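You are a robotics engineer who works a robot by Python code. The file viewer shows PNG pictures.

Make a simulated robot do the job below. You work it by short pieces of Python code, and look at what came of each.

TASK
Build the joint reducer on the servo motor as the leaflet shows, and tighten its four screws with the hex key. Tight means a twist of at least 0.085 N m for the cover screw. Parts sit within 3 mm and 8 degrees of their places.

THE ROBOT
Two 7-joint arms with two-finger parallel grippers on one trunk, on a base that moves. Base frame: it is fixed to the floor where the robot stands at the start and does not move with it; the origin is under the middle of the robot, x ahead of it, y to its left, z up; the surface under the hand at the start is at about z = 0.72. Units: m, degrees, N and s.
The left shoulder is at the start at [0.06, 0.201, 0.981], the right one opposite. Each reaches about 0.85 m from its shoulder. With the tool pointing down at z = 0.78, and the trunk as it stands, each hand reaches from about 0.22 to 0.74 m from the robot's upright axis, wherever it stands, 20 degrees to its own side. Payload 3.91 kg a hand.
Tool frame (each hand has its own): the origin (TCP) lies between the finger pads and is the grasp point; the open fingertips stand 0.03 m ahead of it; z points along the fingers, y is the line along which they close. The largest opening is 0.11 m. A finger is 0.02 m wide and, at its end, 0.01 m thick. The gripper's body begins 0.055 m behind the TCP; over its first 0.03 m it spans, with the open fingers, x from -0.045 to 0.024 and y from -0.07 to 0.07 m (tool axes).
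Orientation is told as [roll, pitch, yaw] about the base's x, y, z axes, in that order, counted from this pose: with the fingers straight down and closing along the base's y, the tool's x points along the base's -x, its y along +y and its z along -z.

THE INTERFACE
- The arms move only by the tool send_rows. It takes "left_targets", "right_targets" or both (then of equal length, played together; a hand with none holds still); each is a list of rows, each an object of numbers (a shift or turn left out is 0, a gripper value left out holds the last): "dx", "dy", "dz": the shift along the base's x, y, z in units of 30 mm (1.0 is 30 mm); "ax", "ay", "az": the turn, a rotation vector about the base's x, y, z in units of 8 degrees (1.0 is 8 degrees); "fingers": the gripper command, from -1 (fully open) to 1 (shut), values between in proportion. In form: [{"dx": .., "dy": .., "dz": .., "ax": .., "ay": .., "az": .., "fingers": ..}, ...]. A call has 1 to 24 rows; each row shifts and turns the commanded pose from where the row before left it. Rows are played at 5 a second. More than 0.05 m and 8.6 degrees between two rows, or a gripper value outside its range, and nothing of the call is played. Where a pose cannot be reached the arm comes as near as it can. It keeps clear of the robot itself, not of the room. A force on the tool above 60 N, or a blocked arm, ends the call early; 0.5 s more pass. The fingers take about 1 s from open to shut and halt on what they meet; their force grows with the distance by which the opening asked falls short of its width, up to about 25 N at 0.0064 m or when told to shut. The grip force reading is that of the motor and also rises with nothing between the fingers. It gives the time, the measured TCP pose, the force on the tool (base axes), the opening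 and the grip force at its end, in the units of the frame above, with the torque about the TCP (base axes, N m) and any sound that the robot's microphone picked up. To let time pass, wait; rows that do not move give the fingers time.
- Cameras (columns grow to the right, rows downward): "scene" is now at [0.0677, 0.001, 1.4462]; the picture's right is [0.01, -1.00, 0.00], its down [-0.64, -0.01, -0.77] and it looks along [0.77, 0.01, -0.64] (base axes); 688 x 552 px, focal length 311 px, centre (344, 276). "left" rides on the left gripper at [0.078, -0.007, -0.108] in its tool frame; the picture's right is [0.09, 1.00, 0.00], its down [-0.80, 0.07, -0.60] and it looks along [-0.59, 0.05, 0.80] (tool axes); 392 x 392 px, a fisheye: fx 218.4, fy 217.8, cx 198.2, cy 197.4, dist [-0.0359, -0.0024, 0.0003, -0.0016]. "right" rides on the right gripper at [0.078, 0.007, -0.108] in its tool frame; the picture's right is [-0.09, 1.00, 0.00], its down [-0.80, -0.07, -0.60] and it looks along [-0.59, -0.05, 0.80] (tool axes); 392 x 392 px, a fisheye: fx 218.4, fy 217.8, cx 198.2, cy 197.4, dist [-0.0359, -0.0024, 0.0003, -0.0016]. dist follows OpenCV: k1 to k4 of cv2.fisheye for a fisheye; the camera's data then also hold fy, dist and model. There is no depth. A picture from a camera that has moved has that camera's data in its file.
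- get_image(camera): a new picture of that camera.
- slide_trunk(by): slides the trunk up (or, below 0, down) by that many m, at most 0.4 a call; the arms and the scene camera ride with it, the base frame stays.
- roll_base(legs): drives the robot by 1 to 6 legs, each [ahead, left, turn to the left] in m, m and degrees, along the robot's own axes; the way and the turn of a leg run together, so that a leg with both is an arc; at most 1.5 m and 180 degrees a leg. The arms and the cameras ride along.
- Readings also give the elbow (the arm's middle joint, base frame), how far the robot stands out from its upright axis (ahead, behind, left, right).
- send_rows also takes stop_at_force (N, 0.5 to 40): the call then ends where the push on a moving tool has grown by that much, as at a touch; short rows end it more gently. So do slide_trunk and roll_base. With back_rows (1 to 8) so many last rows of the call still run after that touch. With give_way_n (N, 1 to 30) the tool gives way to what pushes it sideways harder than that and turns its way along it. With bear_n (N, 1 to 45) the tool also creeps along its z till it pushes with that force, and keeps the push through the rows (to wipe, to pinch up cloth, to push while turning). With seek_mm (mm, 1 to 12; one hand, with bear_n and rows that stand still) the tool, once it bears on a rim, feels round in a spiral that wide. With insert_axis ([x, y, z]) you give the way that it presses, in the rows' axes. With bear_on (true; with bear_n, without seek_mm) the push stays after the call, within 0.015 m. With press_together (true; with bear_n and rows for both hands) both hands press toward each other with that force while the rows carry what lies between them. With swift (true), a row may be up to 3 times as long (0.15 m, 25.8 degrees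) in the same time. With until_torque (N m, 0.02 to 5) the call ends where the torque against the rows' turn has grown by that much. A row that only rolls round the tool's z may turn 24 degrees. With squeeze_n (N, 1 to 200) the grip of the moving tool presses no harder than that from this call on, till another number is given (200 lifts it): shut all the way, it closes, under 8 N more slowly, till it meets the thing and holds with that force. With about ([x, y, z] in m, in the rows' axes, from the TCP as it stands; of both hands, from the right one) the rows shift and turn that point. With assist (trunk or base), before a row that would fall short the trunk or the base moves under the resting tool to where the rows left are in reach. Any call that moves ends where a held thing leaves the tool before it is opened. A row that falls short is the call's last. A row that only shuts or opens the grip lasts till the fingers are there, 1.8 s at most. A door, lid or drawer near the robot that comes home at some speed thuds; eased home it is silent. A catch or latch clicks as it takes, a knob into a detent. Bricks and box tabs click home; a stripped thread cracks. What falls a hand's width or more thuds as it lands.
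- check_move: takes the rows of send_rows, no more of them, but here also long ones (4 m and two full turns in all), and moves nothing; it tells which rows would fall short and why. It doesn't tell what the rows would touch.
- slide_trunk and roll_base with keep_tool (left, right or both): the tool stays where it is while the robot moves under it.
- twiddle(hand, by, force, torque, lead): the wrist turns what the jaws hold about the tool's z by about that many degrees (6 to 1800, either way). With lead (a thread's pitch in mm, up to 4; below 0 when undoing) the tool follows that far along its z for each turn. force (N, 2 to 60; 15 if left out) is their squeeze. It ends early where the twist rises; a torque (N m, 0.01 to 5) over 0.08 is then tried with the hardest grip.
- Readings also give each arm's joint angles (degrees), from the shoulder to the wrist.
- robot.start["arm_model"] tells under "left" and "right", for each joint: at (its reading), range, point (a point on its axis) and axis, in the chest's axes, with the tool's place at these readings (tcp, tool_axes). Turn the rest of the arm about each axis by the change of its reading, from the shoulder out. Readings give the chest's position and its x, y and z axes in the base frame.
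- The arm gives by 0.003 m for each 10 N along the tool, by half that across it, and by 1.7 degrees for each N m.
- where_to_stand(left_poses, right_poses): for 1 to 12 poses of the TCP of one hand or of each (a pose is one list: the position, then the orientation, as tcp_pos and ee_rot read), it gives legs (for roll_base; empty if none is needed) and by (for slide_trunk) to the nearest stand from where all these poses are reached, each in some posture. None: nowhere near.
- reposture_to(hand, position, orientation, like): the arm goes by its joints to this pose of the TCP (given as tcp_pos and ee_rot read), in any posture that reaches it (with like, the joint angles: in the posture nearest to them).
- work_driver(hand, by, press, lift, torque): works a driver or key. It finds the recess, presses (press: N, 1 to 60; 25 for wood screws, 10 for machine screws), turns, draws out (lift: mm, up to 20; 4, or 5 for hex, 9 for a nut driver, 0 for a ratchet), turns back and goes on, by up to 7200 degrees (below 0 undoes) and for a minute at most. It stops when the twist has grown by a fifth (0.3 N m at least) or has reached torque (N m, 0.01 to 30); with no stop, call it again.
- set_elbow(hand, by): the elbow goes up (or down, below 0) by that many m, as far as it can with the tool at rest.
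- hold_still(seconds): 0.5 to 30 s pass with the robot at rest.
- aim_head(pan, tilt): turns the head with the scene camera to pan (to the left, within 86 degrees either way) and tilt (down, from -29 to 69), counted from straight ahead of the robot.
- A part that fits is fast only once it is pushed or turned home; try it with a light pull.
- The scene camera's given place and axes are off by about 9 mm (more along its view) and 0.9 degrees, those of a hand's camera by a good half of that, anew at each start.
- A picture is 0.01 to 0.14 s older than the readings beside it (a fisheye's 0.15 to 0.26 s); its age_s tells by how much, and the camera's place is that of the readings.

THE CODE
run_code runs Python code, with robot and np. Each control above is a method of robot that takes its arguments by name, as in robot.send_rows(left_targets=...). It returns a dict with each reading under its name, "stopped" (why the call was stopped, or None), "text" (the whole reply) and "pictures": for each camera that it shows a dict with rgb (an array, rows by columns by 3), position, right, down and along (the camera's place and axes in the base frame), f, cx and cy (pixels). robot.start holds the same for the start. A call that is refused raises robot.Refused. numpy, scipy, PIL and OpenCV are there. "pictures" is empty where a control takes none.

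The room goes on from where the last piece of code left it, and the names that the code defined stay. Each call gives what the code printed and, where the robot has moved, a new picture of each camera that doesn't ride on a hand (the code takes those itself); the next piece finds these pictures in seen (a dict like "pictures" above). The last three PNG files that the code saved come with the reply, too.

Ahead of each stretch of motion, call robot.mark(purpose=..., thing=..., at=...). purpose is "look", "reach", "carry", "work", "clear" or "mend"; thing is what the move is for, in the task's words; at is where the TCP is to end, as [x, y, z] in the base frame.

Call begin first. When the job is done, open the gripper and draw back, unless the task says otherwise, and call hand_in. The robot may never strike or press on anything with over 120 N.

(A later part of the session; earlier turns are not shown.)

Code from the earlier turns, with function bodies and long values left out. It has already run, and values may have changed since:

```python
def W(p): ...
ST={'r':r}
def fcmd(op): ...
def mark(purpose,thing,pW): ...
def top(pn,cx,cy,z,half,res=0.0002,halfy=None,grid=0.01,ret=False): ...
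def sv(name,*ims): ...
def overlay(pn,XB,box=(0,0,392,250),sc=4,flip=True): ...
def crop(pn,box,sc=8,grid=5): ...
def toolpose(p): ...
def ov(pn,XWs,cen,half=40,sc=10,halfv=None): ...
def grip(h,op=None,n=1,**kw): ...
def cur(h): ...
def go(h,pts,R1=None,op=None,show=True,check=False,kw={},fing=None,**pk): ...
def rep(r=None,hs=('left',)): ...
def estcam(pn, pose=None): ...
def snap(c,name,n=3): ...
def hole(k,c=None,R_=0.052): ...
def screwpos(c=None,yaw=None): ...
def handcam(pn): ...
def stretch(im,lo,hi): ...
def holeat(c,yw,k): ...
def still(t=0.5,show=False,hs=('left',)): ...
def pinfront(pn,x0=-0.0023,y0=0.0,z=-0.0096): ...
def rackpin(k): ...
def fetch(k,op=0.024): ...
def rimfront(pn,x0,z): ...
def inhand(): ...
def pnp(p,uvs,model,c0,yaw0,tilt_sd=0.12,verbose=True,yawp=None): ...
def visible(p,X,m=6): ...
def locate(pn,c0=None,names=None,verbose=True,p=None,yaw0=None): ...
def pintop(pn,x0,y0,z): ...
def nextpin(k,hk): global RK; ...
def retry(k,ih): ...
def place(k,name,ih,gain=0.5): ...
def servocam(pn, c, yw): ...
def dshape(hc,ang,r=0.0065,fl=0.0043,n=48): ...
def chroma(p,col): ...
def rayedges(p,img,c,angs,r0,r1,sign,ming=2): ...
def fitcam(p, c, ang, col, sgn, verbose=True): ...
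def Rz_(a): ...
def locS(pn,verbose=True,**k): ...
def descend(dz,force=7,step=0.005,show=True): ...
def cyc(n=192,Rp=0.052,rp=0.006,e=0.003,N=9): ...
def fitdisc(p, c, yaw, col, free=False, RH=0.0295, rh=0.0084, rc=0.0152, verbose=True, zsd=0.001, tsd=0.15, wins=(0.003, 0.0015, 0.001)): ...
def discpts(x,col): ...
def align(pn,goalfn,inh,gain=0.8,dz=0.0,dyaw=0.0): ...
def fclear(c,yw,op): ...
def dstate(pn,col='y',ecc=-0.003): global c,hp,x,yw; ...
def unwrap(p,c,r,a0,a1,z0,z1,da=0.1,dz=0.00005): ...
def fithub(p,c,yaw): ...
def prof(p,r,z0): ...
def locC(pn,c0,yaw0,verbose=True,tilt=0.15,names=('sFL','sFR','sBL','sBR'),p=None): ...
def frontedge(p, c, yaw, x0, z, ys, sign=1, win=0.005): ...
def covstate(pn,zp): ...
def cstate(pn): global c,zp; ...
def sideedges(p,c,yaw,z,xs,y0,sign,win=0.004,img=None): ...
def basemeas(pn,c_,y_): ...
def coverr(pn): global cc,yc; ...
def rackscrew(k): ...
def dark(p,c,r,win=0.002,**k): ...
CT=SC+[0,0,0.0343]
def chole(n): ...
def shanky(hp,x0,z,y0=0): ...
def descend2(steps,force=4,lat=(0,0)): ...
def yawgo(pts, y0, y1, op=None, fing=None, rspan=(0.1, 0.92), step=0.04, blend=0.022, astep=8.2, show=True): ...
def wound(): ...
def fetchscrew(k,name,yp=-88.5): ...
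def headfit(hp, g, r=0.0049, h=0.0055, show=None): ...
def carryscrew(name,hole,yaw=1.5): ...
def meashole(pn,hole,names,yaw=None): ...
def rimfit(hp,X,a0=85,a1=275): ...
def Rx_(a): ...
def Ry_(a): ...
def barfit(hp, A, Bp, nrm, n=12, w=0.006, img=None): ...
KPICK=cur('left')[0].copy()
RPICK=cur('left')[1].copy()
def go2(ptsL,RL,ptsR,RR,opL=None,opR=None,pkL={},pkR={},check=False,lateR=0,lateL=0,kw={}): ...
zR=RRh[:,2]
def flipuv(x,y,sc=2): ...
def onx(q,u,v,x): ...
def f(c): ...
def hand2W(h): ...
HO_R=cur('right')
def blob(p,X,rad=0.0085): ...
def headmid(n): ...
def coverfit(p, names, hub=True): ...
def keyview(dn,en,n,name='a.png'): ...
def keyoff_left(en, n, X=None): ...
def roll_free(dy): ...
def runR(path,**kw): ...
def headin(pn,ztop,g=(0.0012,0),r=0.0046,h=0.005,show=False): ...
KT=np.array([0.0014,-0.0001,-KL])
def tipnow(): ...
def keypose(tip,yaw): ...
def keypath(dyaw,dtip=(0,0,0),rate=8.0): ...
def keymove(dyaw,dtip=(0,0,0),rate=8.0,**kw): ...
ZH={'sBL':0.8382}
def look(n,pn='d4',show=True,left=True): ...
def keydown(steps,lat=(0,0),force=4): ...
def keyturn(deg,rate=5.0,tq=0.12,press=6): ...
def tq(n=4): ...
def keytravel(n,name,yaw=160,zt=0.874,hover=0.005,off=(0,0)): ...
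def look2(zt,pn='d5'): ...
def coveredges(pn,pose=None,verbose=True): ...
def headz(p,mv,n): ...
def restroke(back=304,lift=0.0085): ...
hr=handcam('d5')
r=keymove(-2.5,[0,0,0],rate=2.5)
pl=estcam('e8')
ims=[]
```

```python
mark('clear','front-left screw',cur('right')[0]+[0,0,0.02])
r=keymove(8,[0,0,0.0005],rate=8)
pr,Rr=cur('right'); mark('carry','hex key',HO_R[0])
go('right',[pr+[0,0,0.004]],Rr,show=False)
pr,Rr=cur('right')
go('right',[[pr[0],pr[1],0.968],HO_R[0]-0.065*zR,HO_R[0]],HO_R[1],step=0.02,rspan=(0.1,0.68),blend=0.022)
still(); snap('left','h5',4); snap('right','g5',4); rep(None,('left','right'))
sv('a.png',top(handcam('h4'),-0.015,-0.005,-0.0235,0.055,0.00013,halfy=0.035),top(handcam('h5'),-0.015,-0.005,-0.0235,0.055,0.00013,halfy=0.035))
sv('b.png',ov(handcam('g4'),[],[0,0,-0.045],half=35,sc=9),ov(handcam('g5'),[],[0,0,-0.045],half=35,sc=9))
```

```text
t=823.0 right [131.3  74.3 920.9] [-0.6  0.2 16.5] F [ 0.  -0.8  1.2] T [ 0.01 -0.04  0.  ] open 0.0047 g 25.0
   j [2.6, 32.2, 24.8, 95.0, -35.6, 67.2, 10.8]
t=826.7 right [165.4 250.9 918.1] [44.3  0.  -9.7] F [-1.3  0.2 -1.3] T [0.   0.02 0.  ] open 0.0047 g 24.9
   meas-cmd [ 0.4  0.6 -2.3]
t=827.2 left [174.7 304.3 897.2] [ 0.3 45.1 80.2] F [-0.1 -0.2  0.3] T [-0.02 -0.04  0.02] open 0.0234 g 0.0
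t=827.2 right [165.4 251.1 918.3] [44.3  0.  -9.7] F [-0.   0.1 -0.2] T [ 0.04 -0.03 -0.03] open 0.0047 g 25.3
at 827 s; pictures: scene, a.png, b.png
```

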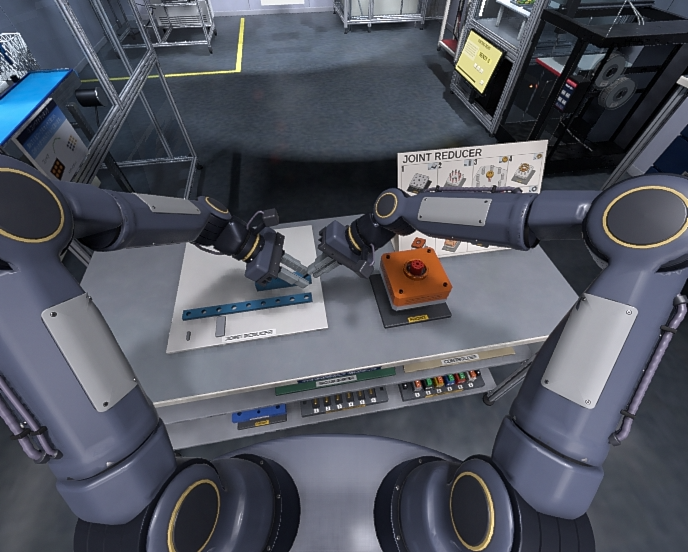

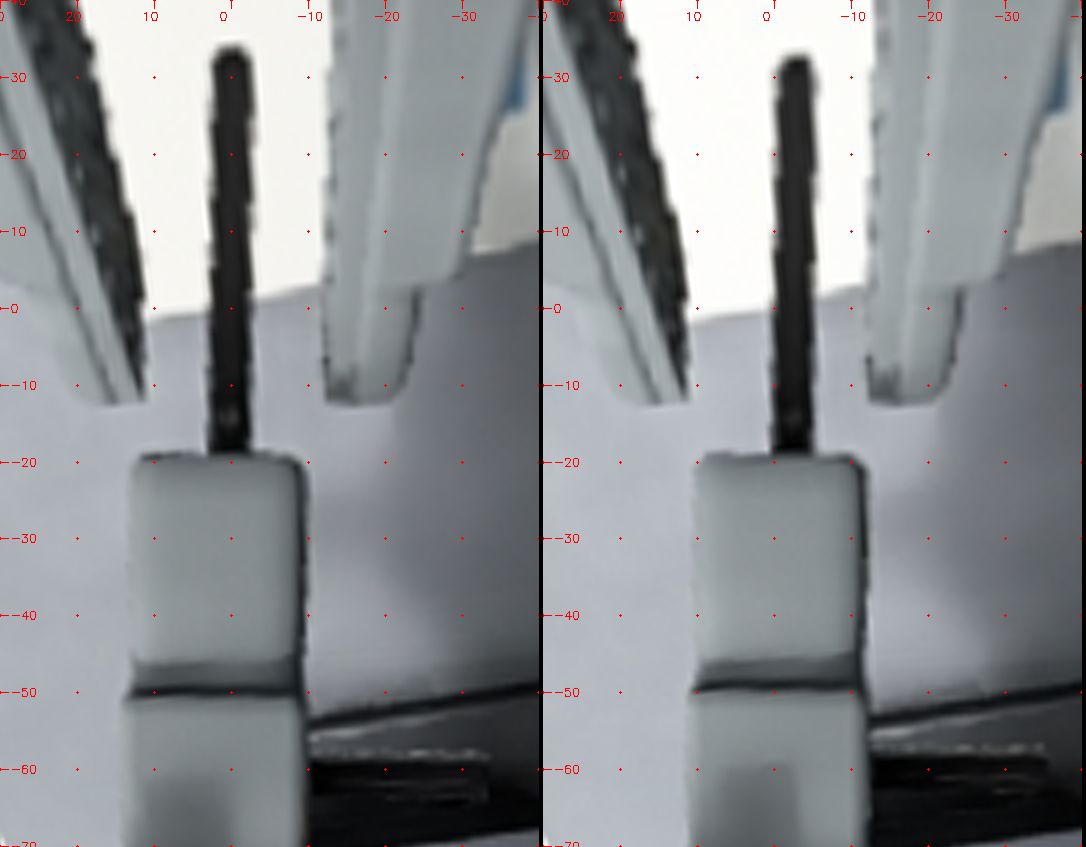

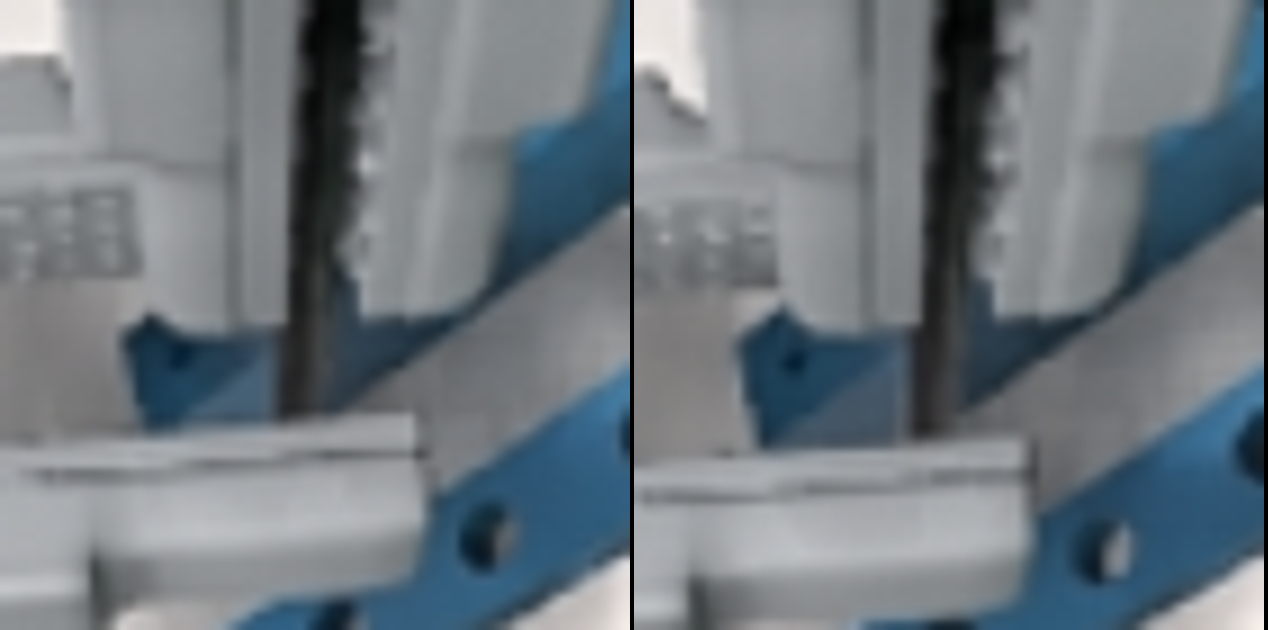

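```python
pr,Rr=cur('right'); tgt=pr+hand2W('left')@np.array([0,0.0020,0.0022])
go('right',tgt,Rr); still(); snap('left','h6',3); snap('right','g6',3)
hp=handcam('h6'); o=barfit(hp,[-0.012,0,-0.0235],[0.028,0,-0.0235],[0,1,0],n=6); print((o*[1,1000,1000]).round(2).T)
if abs(o[:,1].mean())<0.0012:
    r=grip('left'); rep(r,('right',)); assert 0.003<r['left_opening']<0.007
    r=grip('right',0.026); still(); rep(None,('left','right')); snap('left','h7',3); snap('right','g7',3)
    sv('a.png',top(handcam('h6'),-0.015,-0.005,-0.0235,0.055,0.00013,halfy=0.035),top(handcam('h7'),-0.015,-0.005,-0.0235,0.055,0.00013,halfy=0.035))
    sv('b.png',ov(handcam('g6'),[],[0,0,-0.045],half=35,sc=9),ov(handcam('g7'),[],[0,0,-0.045],half=35,sc=9))
```

```text
t=827.7 right [162.9 252.2 921.7] [44.3  0.  -9.7] F [ 0.7 -0.4 -0.7] T [-0.01  0.02  0.04] open 0.0047 g 25.0
   meas-cmd [-0.4 -0.  -0.2]
[[ 0.    0.2   0.4   0.6   0.8   1.  ]
 [ 0.35  0.1   0.    0.15 -0.05 -0.4 ]
 [ 5.3   5.6   5.6   5.3   4.9   5.2 ]]
t=829.0 left [174.7 304.4 897.4] [ 0.3 45.1 80.2] F [-0.   0.8  0. ] T [ 0.01  0.02 -0.02] open 0.0046 g 24.8
t=829.0 right [162.9 252.1 921.9] [44.3  0.  -9.6] F [-0.4 -0.  -0.4] T [-0.    0.04  0.04] open 0.0047 g 24.9
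t=830.4 right [165.  253.  919.6] [44.3  0.1 -9.6] F [-0.1 -0.1 -0.2] T [ 0.01 -0.02 -0.01] open 0.0253 g 0.0
t=830.9 left [174.6 304.5 897.4] [ 0.3 45.2 80.4] F [-0.3 -0.3 -0.5] T [ 0.   -0.01  0.01] open 0.0046 g 25.0
t=830.9 right [165.  253.1 919.5] [44.3  0.1 -9.6] F [ 0.   1.1 -0.8] T [-0.05  0.01  0.03] open 0.0253 g 0.1
at 831 s; pictures: scene, a.png, b.png
```

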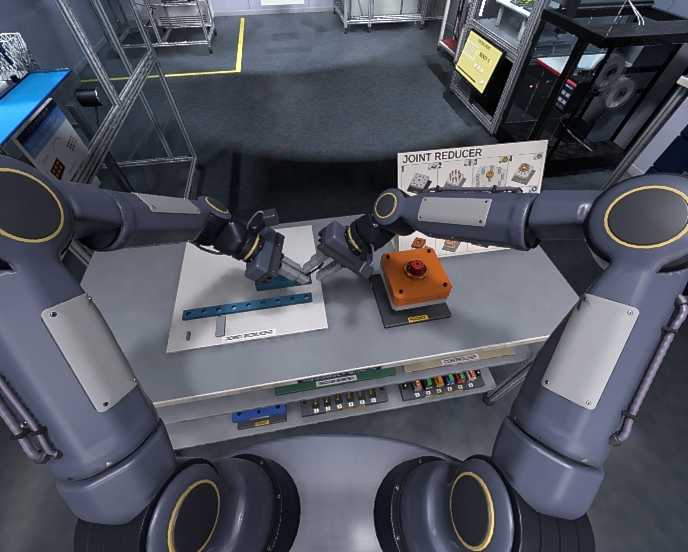

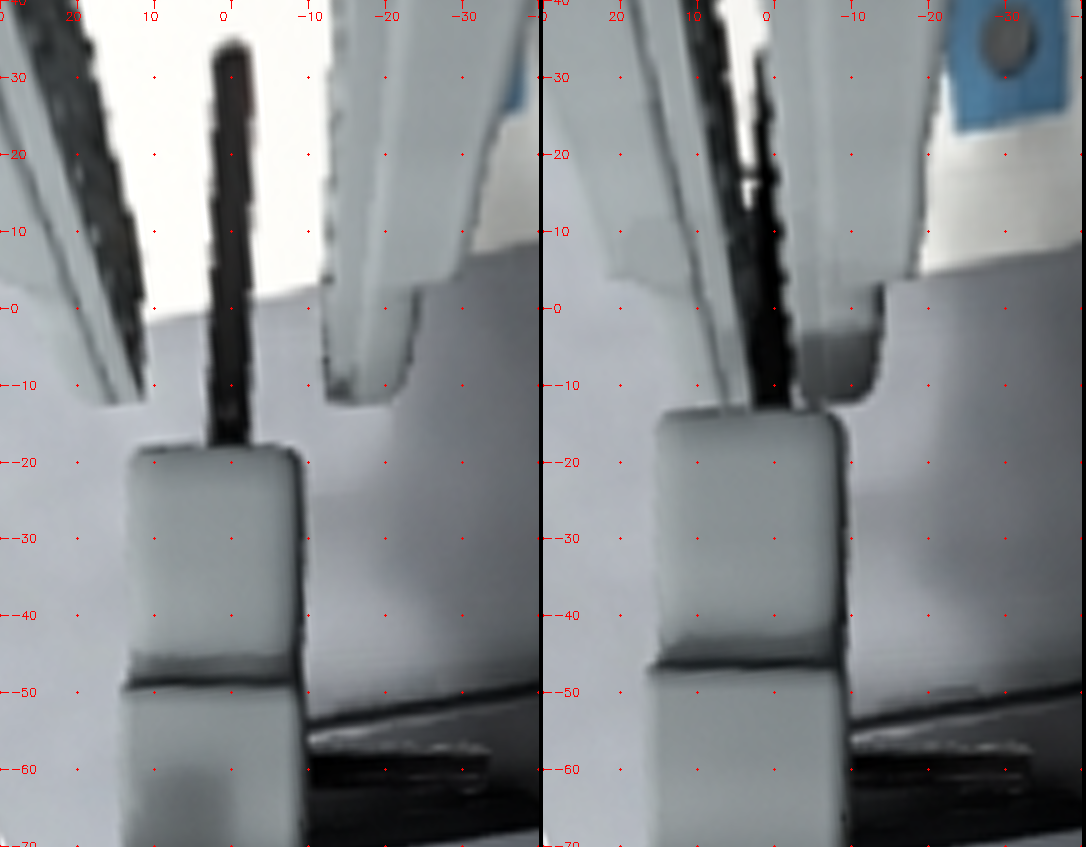

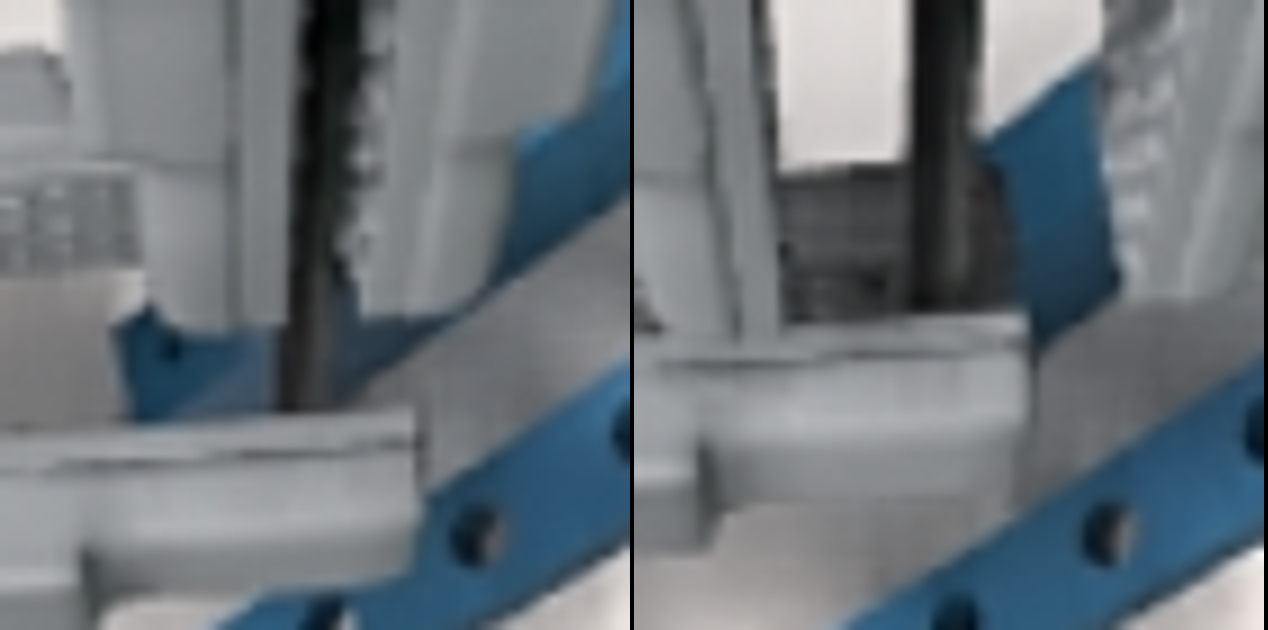

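```python
pr,Rr=cur('right'); KPUT=KPICK+[0.004,0.0,0]
mark('carry','hex key',KPUT)
go2([[0.16,0.43,0.885],[KPUT[0],KPUT[1],0.83],[KPUT[0],KPUT[1],0.775]],RPICK,[pr-0.075*zR,[0.07,-0.05,1.03]],Rr,pkL=dict(step=0.03,rspan=(0.03,0.75)),pkR=dict(step=0.024),lateL=5)
still(); snap('left','k6',4); snap('right','r6',5); hp=handcam('k6')
sv('a.png',top(hp,-0.012,-0.012,-0.0235,0.06,0.00015,halfy=0.035),top(hp,-0.012,-0.012,-0.0235-0.0132-0.0025,0.06,0.00015,halfy=0.035))
sv('b.png',overlay('k6',None,box=(0,0,392,392),sc=2),overlay('r6',None,box=(0,0,392,392),sc=2))
```

```text
left meas-cmd [-0.5 -0.2 -0.4]
right meas-cmd [ 0.4 -0.1  0.3]
t=834.9 left [147.6 568.2 774.6] [ 0.2  0.2 90.9] F [-0.6  0.2  0.5] T [ 0.03 -0.    0.  ] open 0.0046 g 25.2
t=834.9 right [  70.4  -50.1 1030.3] [44.3  0.1 -9.6] F [-1.  -0.3 -0.8] T [ 0.   -0.04  0.  ] open 0.0253 g 0.1
at 835 s; pictures: scene, a.png, b.png
```

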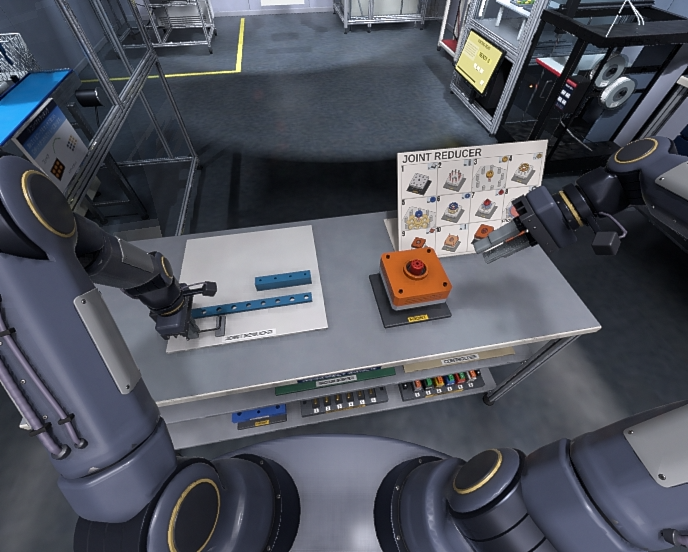

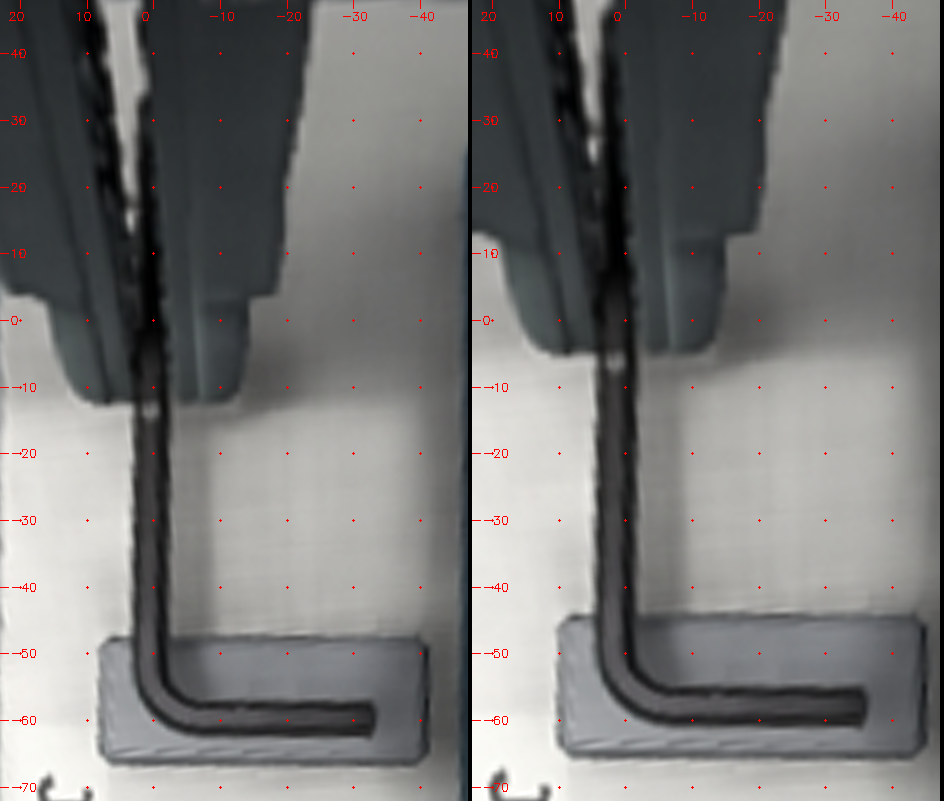

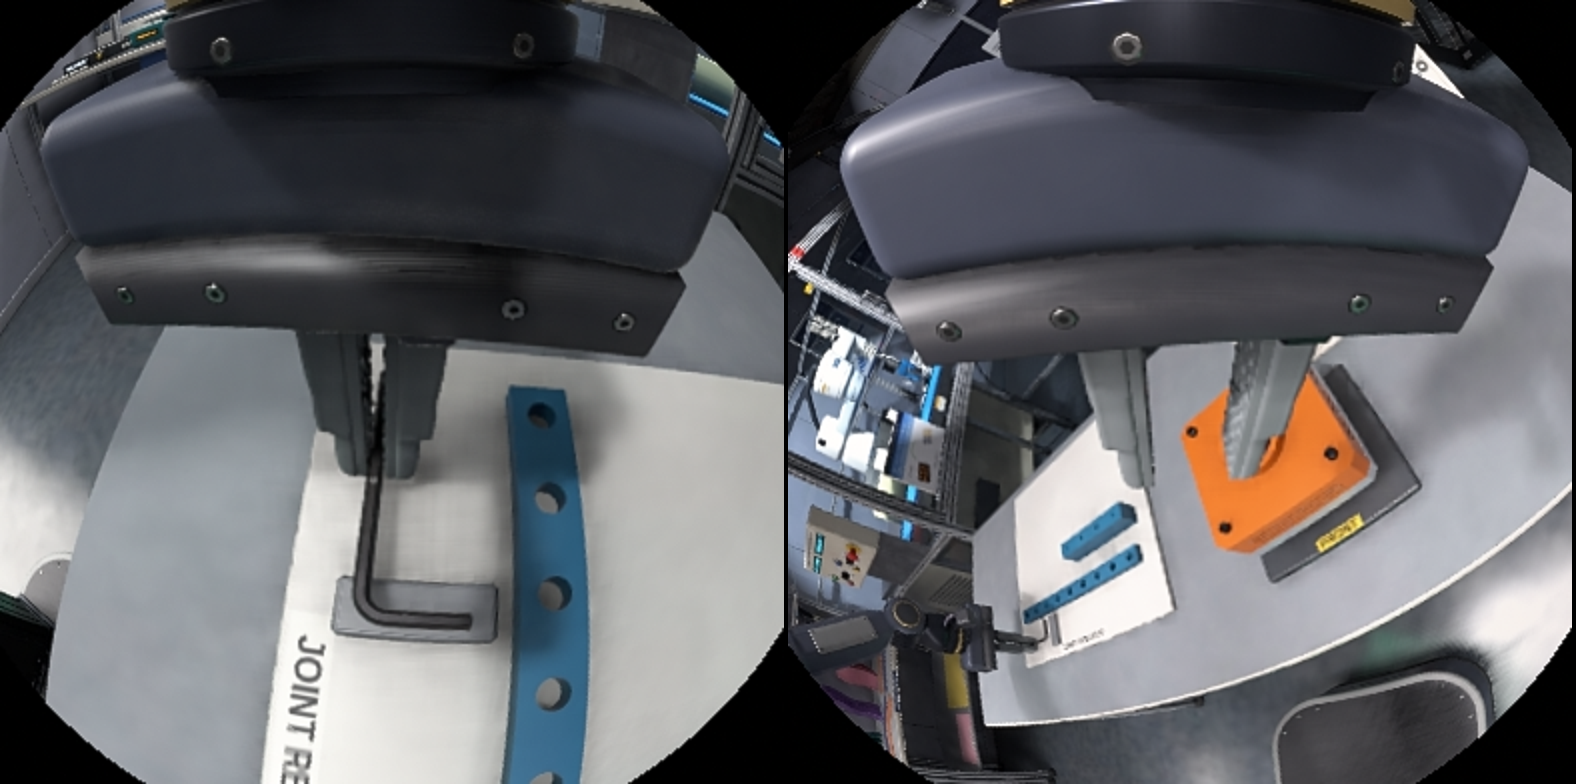

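```python
r=descend2([0.005,0.004]+[0.001]*6,force=3)
still(); snap('left','k7',3); hp=handcam('k7')
sv('a.png',top(handcam('k5'),-0.012,-0.012,-0.0235,0.06,0.00015,halfy=0.035),top(hp,-0.012,-0.012,-0.0235,0.06,0.00015,halfy=0.035)); print(ST['r']['left_mean force'])
```

```text
STOPPED: stopped in row 8 (left hand): the force on the tool changed by as much as was asked; the commanded pose now lies on the row's line, as far along as the tool got
t=837.5 left [147.6 567.7 760.4] [ 0.2  0.2 90.9] F [-0.2  0.1  0.9] T [-0.03  0.03  0.04] open 0.0046 g 24.2
  >> stopped in row 8 (left hand): the force on the tool changed by as much as was asked; the commanded pose now lies on the row's line, as far along as the tool got
[0.29, 0.26, -0.16]
at 838 s; pictures: scene, a.png
```

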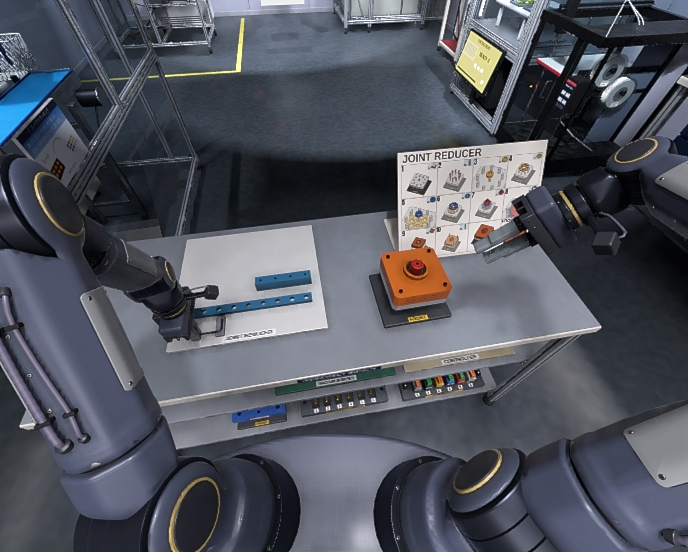

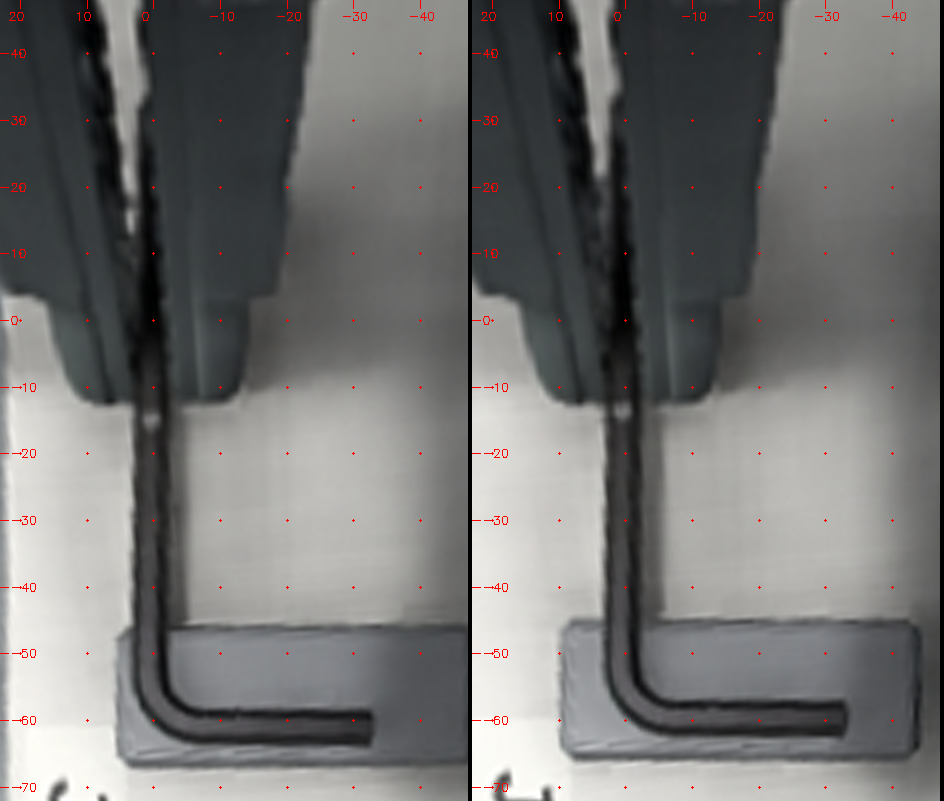

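```python
p0,Rc=cur('left'); end=np.array([0.11,0.56,0.93])
mark('clear','hex key',end)
grip('left',0.026)
go('left',[[p0[0],p0[1],0.84],end],Rc,fing=lambda q: fcmd(0.026) if q[2]<0.80 else fcmd(0.07),step=0.03)
still(1.0); rep(None,('left','right')); snap('left','z1',4); snap('scene','z2',6); snap('right','z3',5)
sv('a.png',overlay('z1',None,box=(0,0,392,392),sc=2),crop('z2',(360,135,560,335),sc=4,grid=0))
sv('b.png',ov(estcam('z3',toolpose('z3')),[],CT,half=75,sc=6))
```

```text
t=838.8 left [147.4 567.5 759.9] [ 0.2  0.2 90.9] F [-0.4  0.9 -0.1] T [0.03 0.03 0.02] open 0.0255 g 0.1
t=840.9 left [110.9 558.9 931.4] [ 0.2  0.2 90.9] F [-0.4 -0.8  0.3] T [-0.01  0.03  0.01] open 0.0697 g 0.1
   meas-cmd [ 0.9 -1.1  1.4]
t=841.9 left [111.1 558.7 931.3] [ 0.2  0.2 90.9] F [ 1.  -1.5  1.3] T [-0.01 -0.01  0.02] open 0.0697 g 0.0
t=841.9 right [  70.4  -50.  1030.3] [44.3  0.1 -9.6] F [0.5 0.  0.3] T [ 0.01 -0.02  0.01] open 0.0253 g 0.1
at 842 s; pictures: scene, a.png, b.png
```

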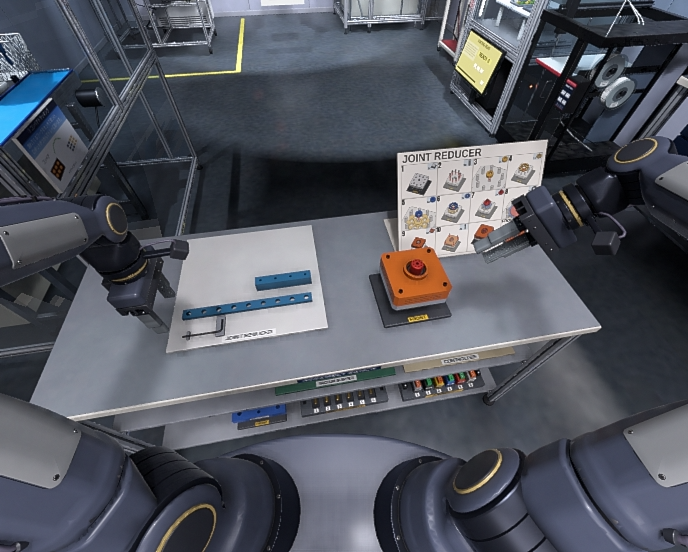

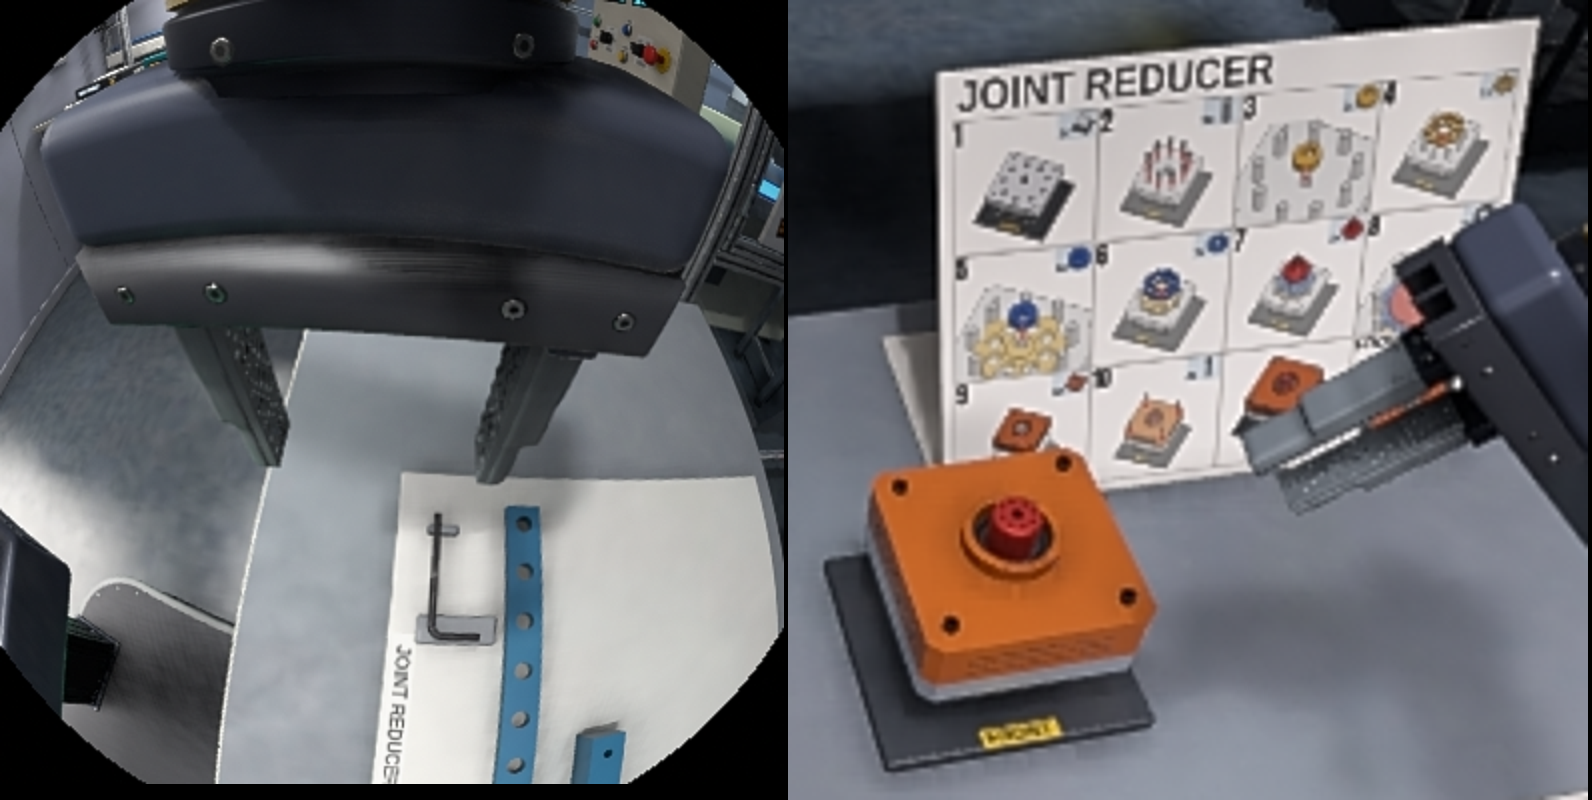

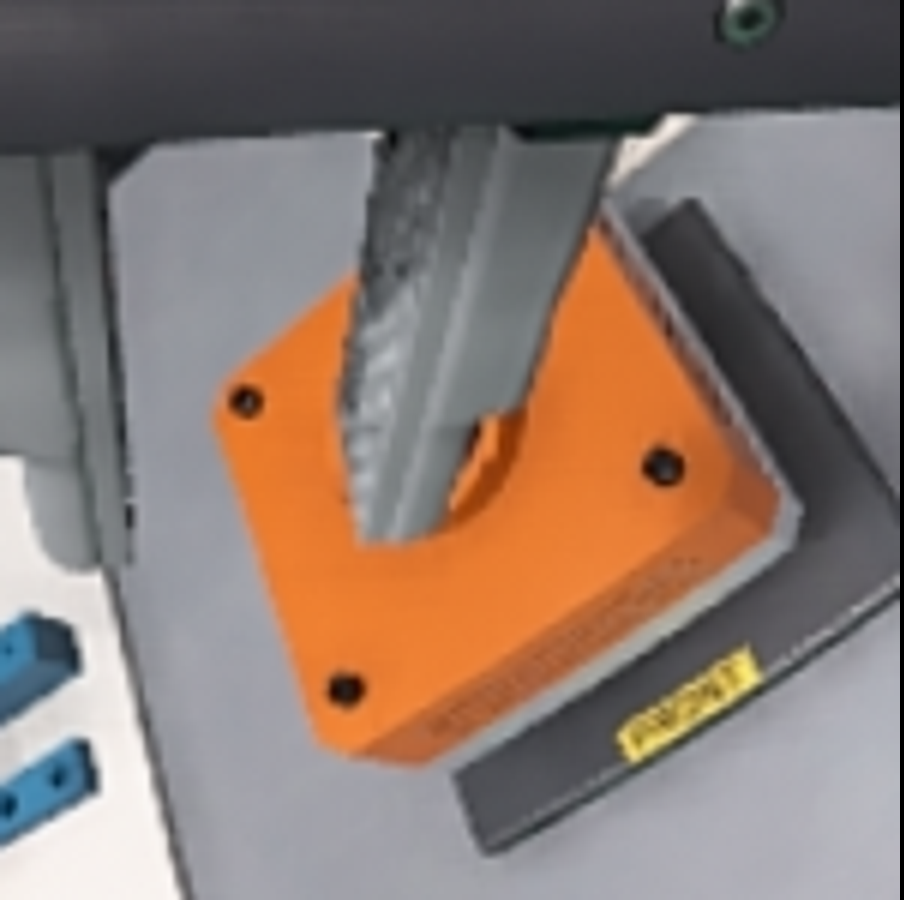

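```python
mark('clear','joint reducer',cur('right')[0])
r=robot.send_rows(left_targets=[dict(fingers=-1)],right_targets=[dict(fingers=-1)]); ST['r']=r; rep(r,('left','right'))
```

```text
t=843.5 left [111.  558.4 931.2] [ 0.3  0.2 90.9] F [-0.5 -0.1  0.7] T [ 0.02 -0.03  0.01] open 0.1094 g 0.0
t=843.5 right [  70.5  -50.3 1030.7] [44.4  0.4 -9.4] F [-0.1 -0.  -0.2] T [ 0.01 -0.02  0.02] open 0.1099 g 0.1
at 844 s; pictures: scene
```

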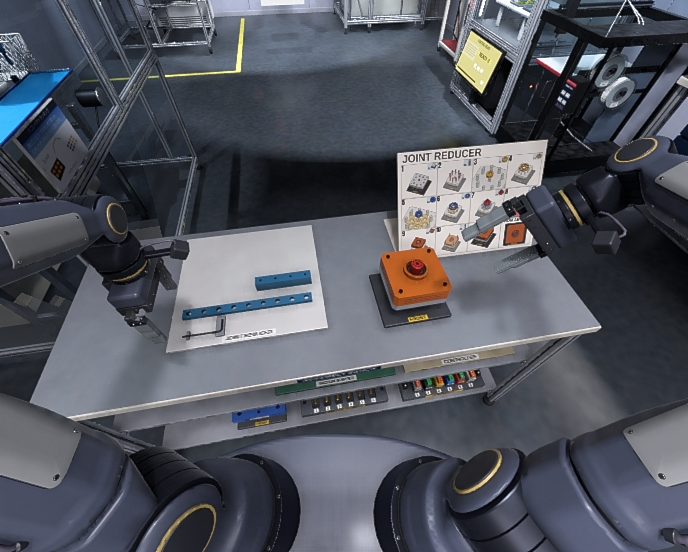

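Request:
hand_in()

```text
Handed in.
```

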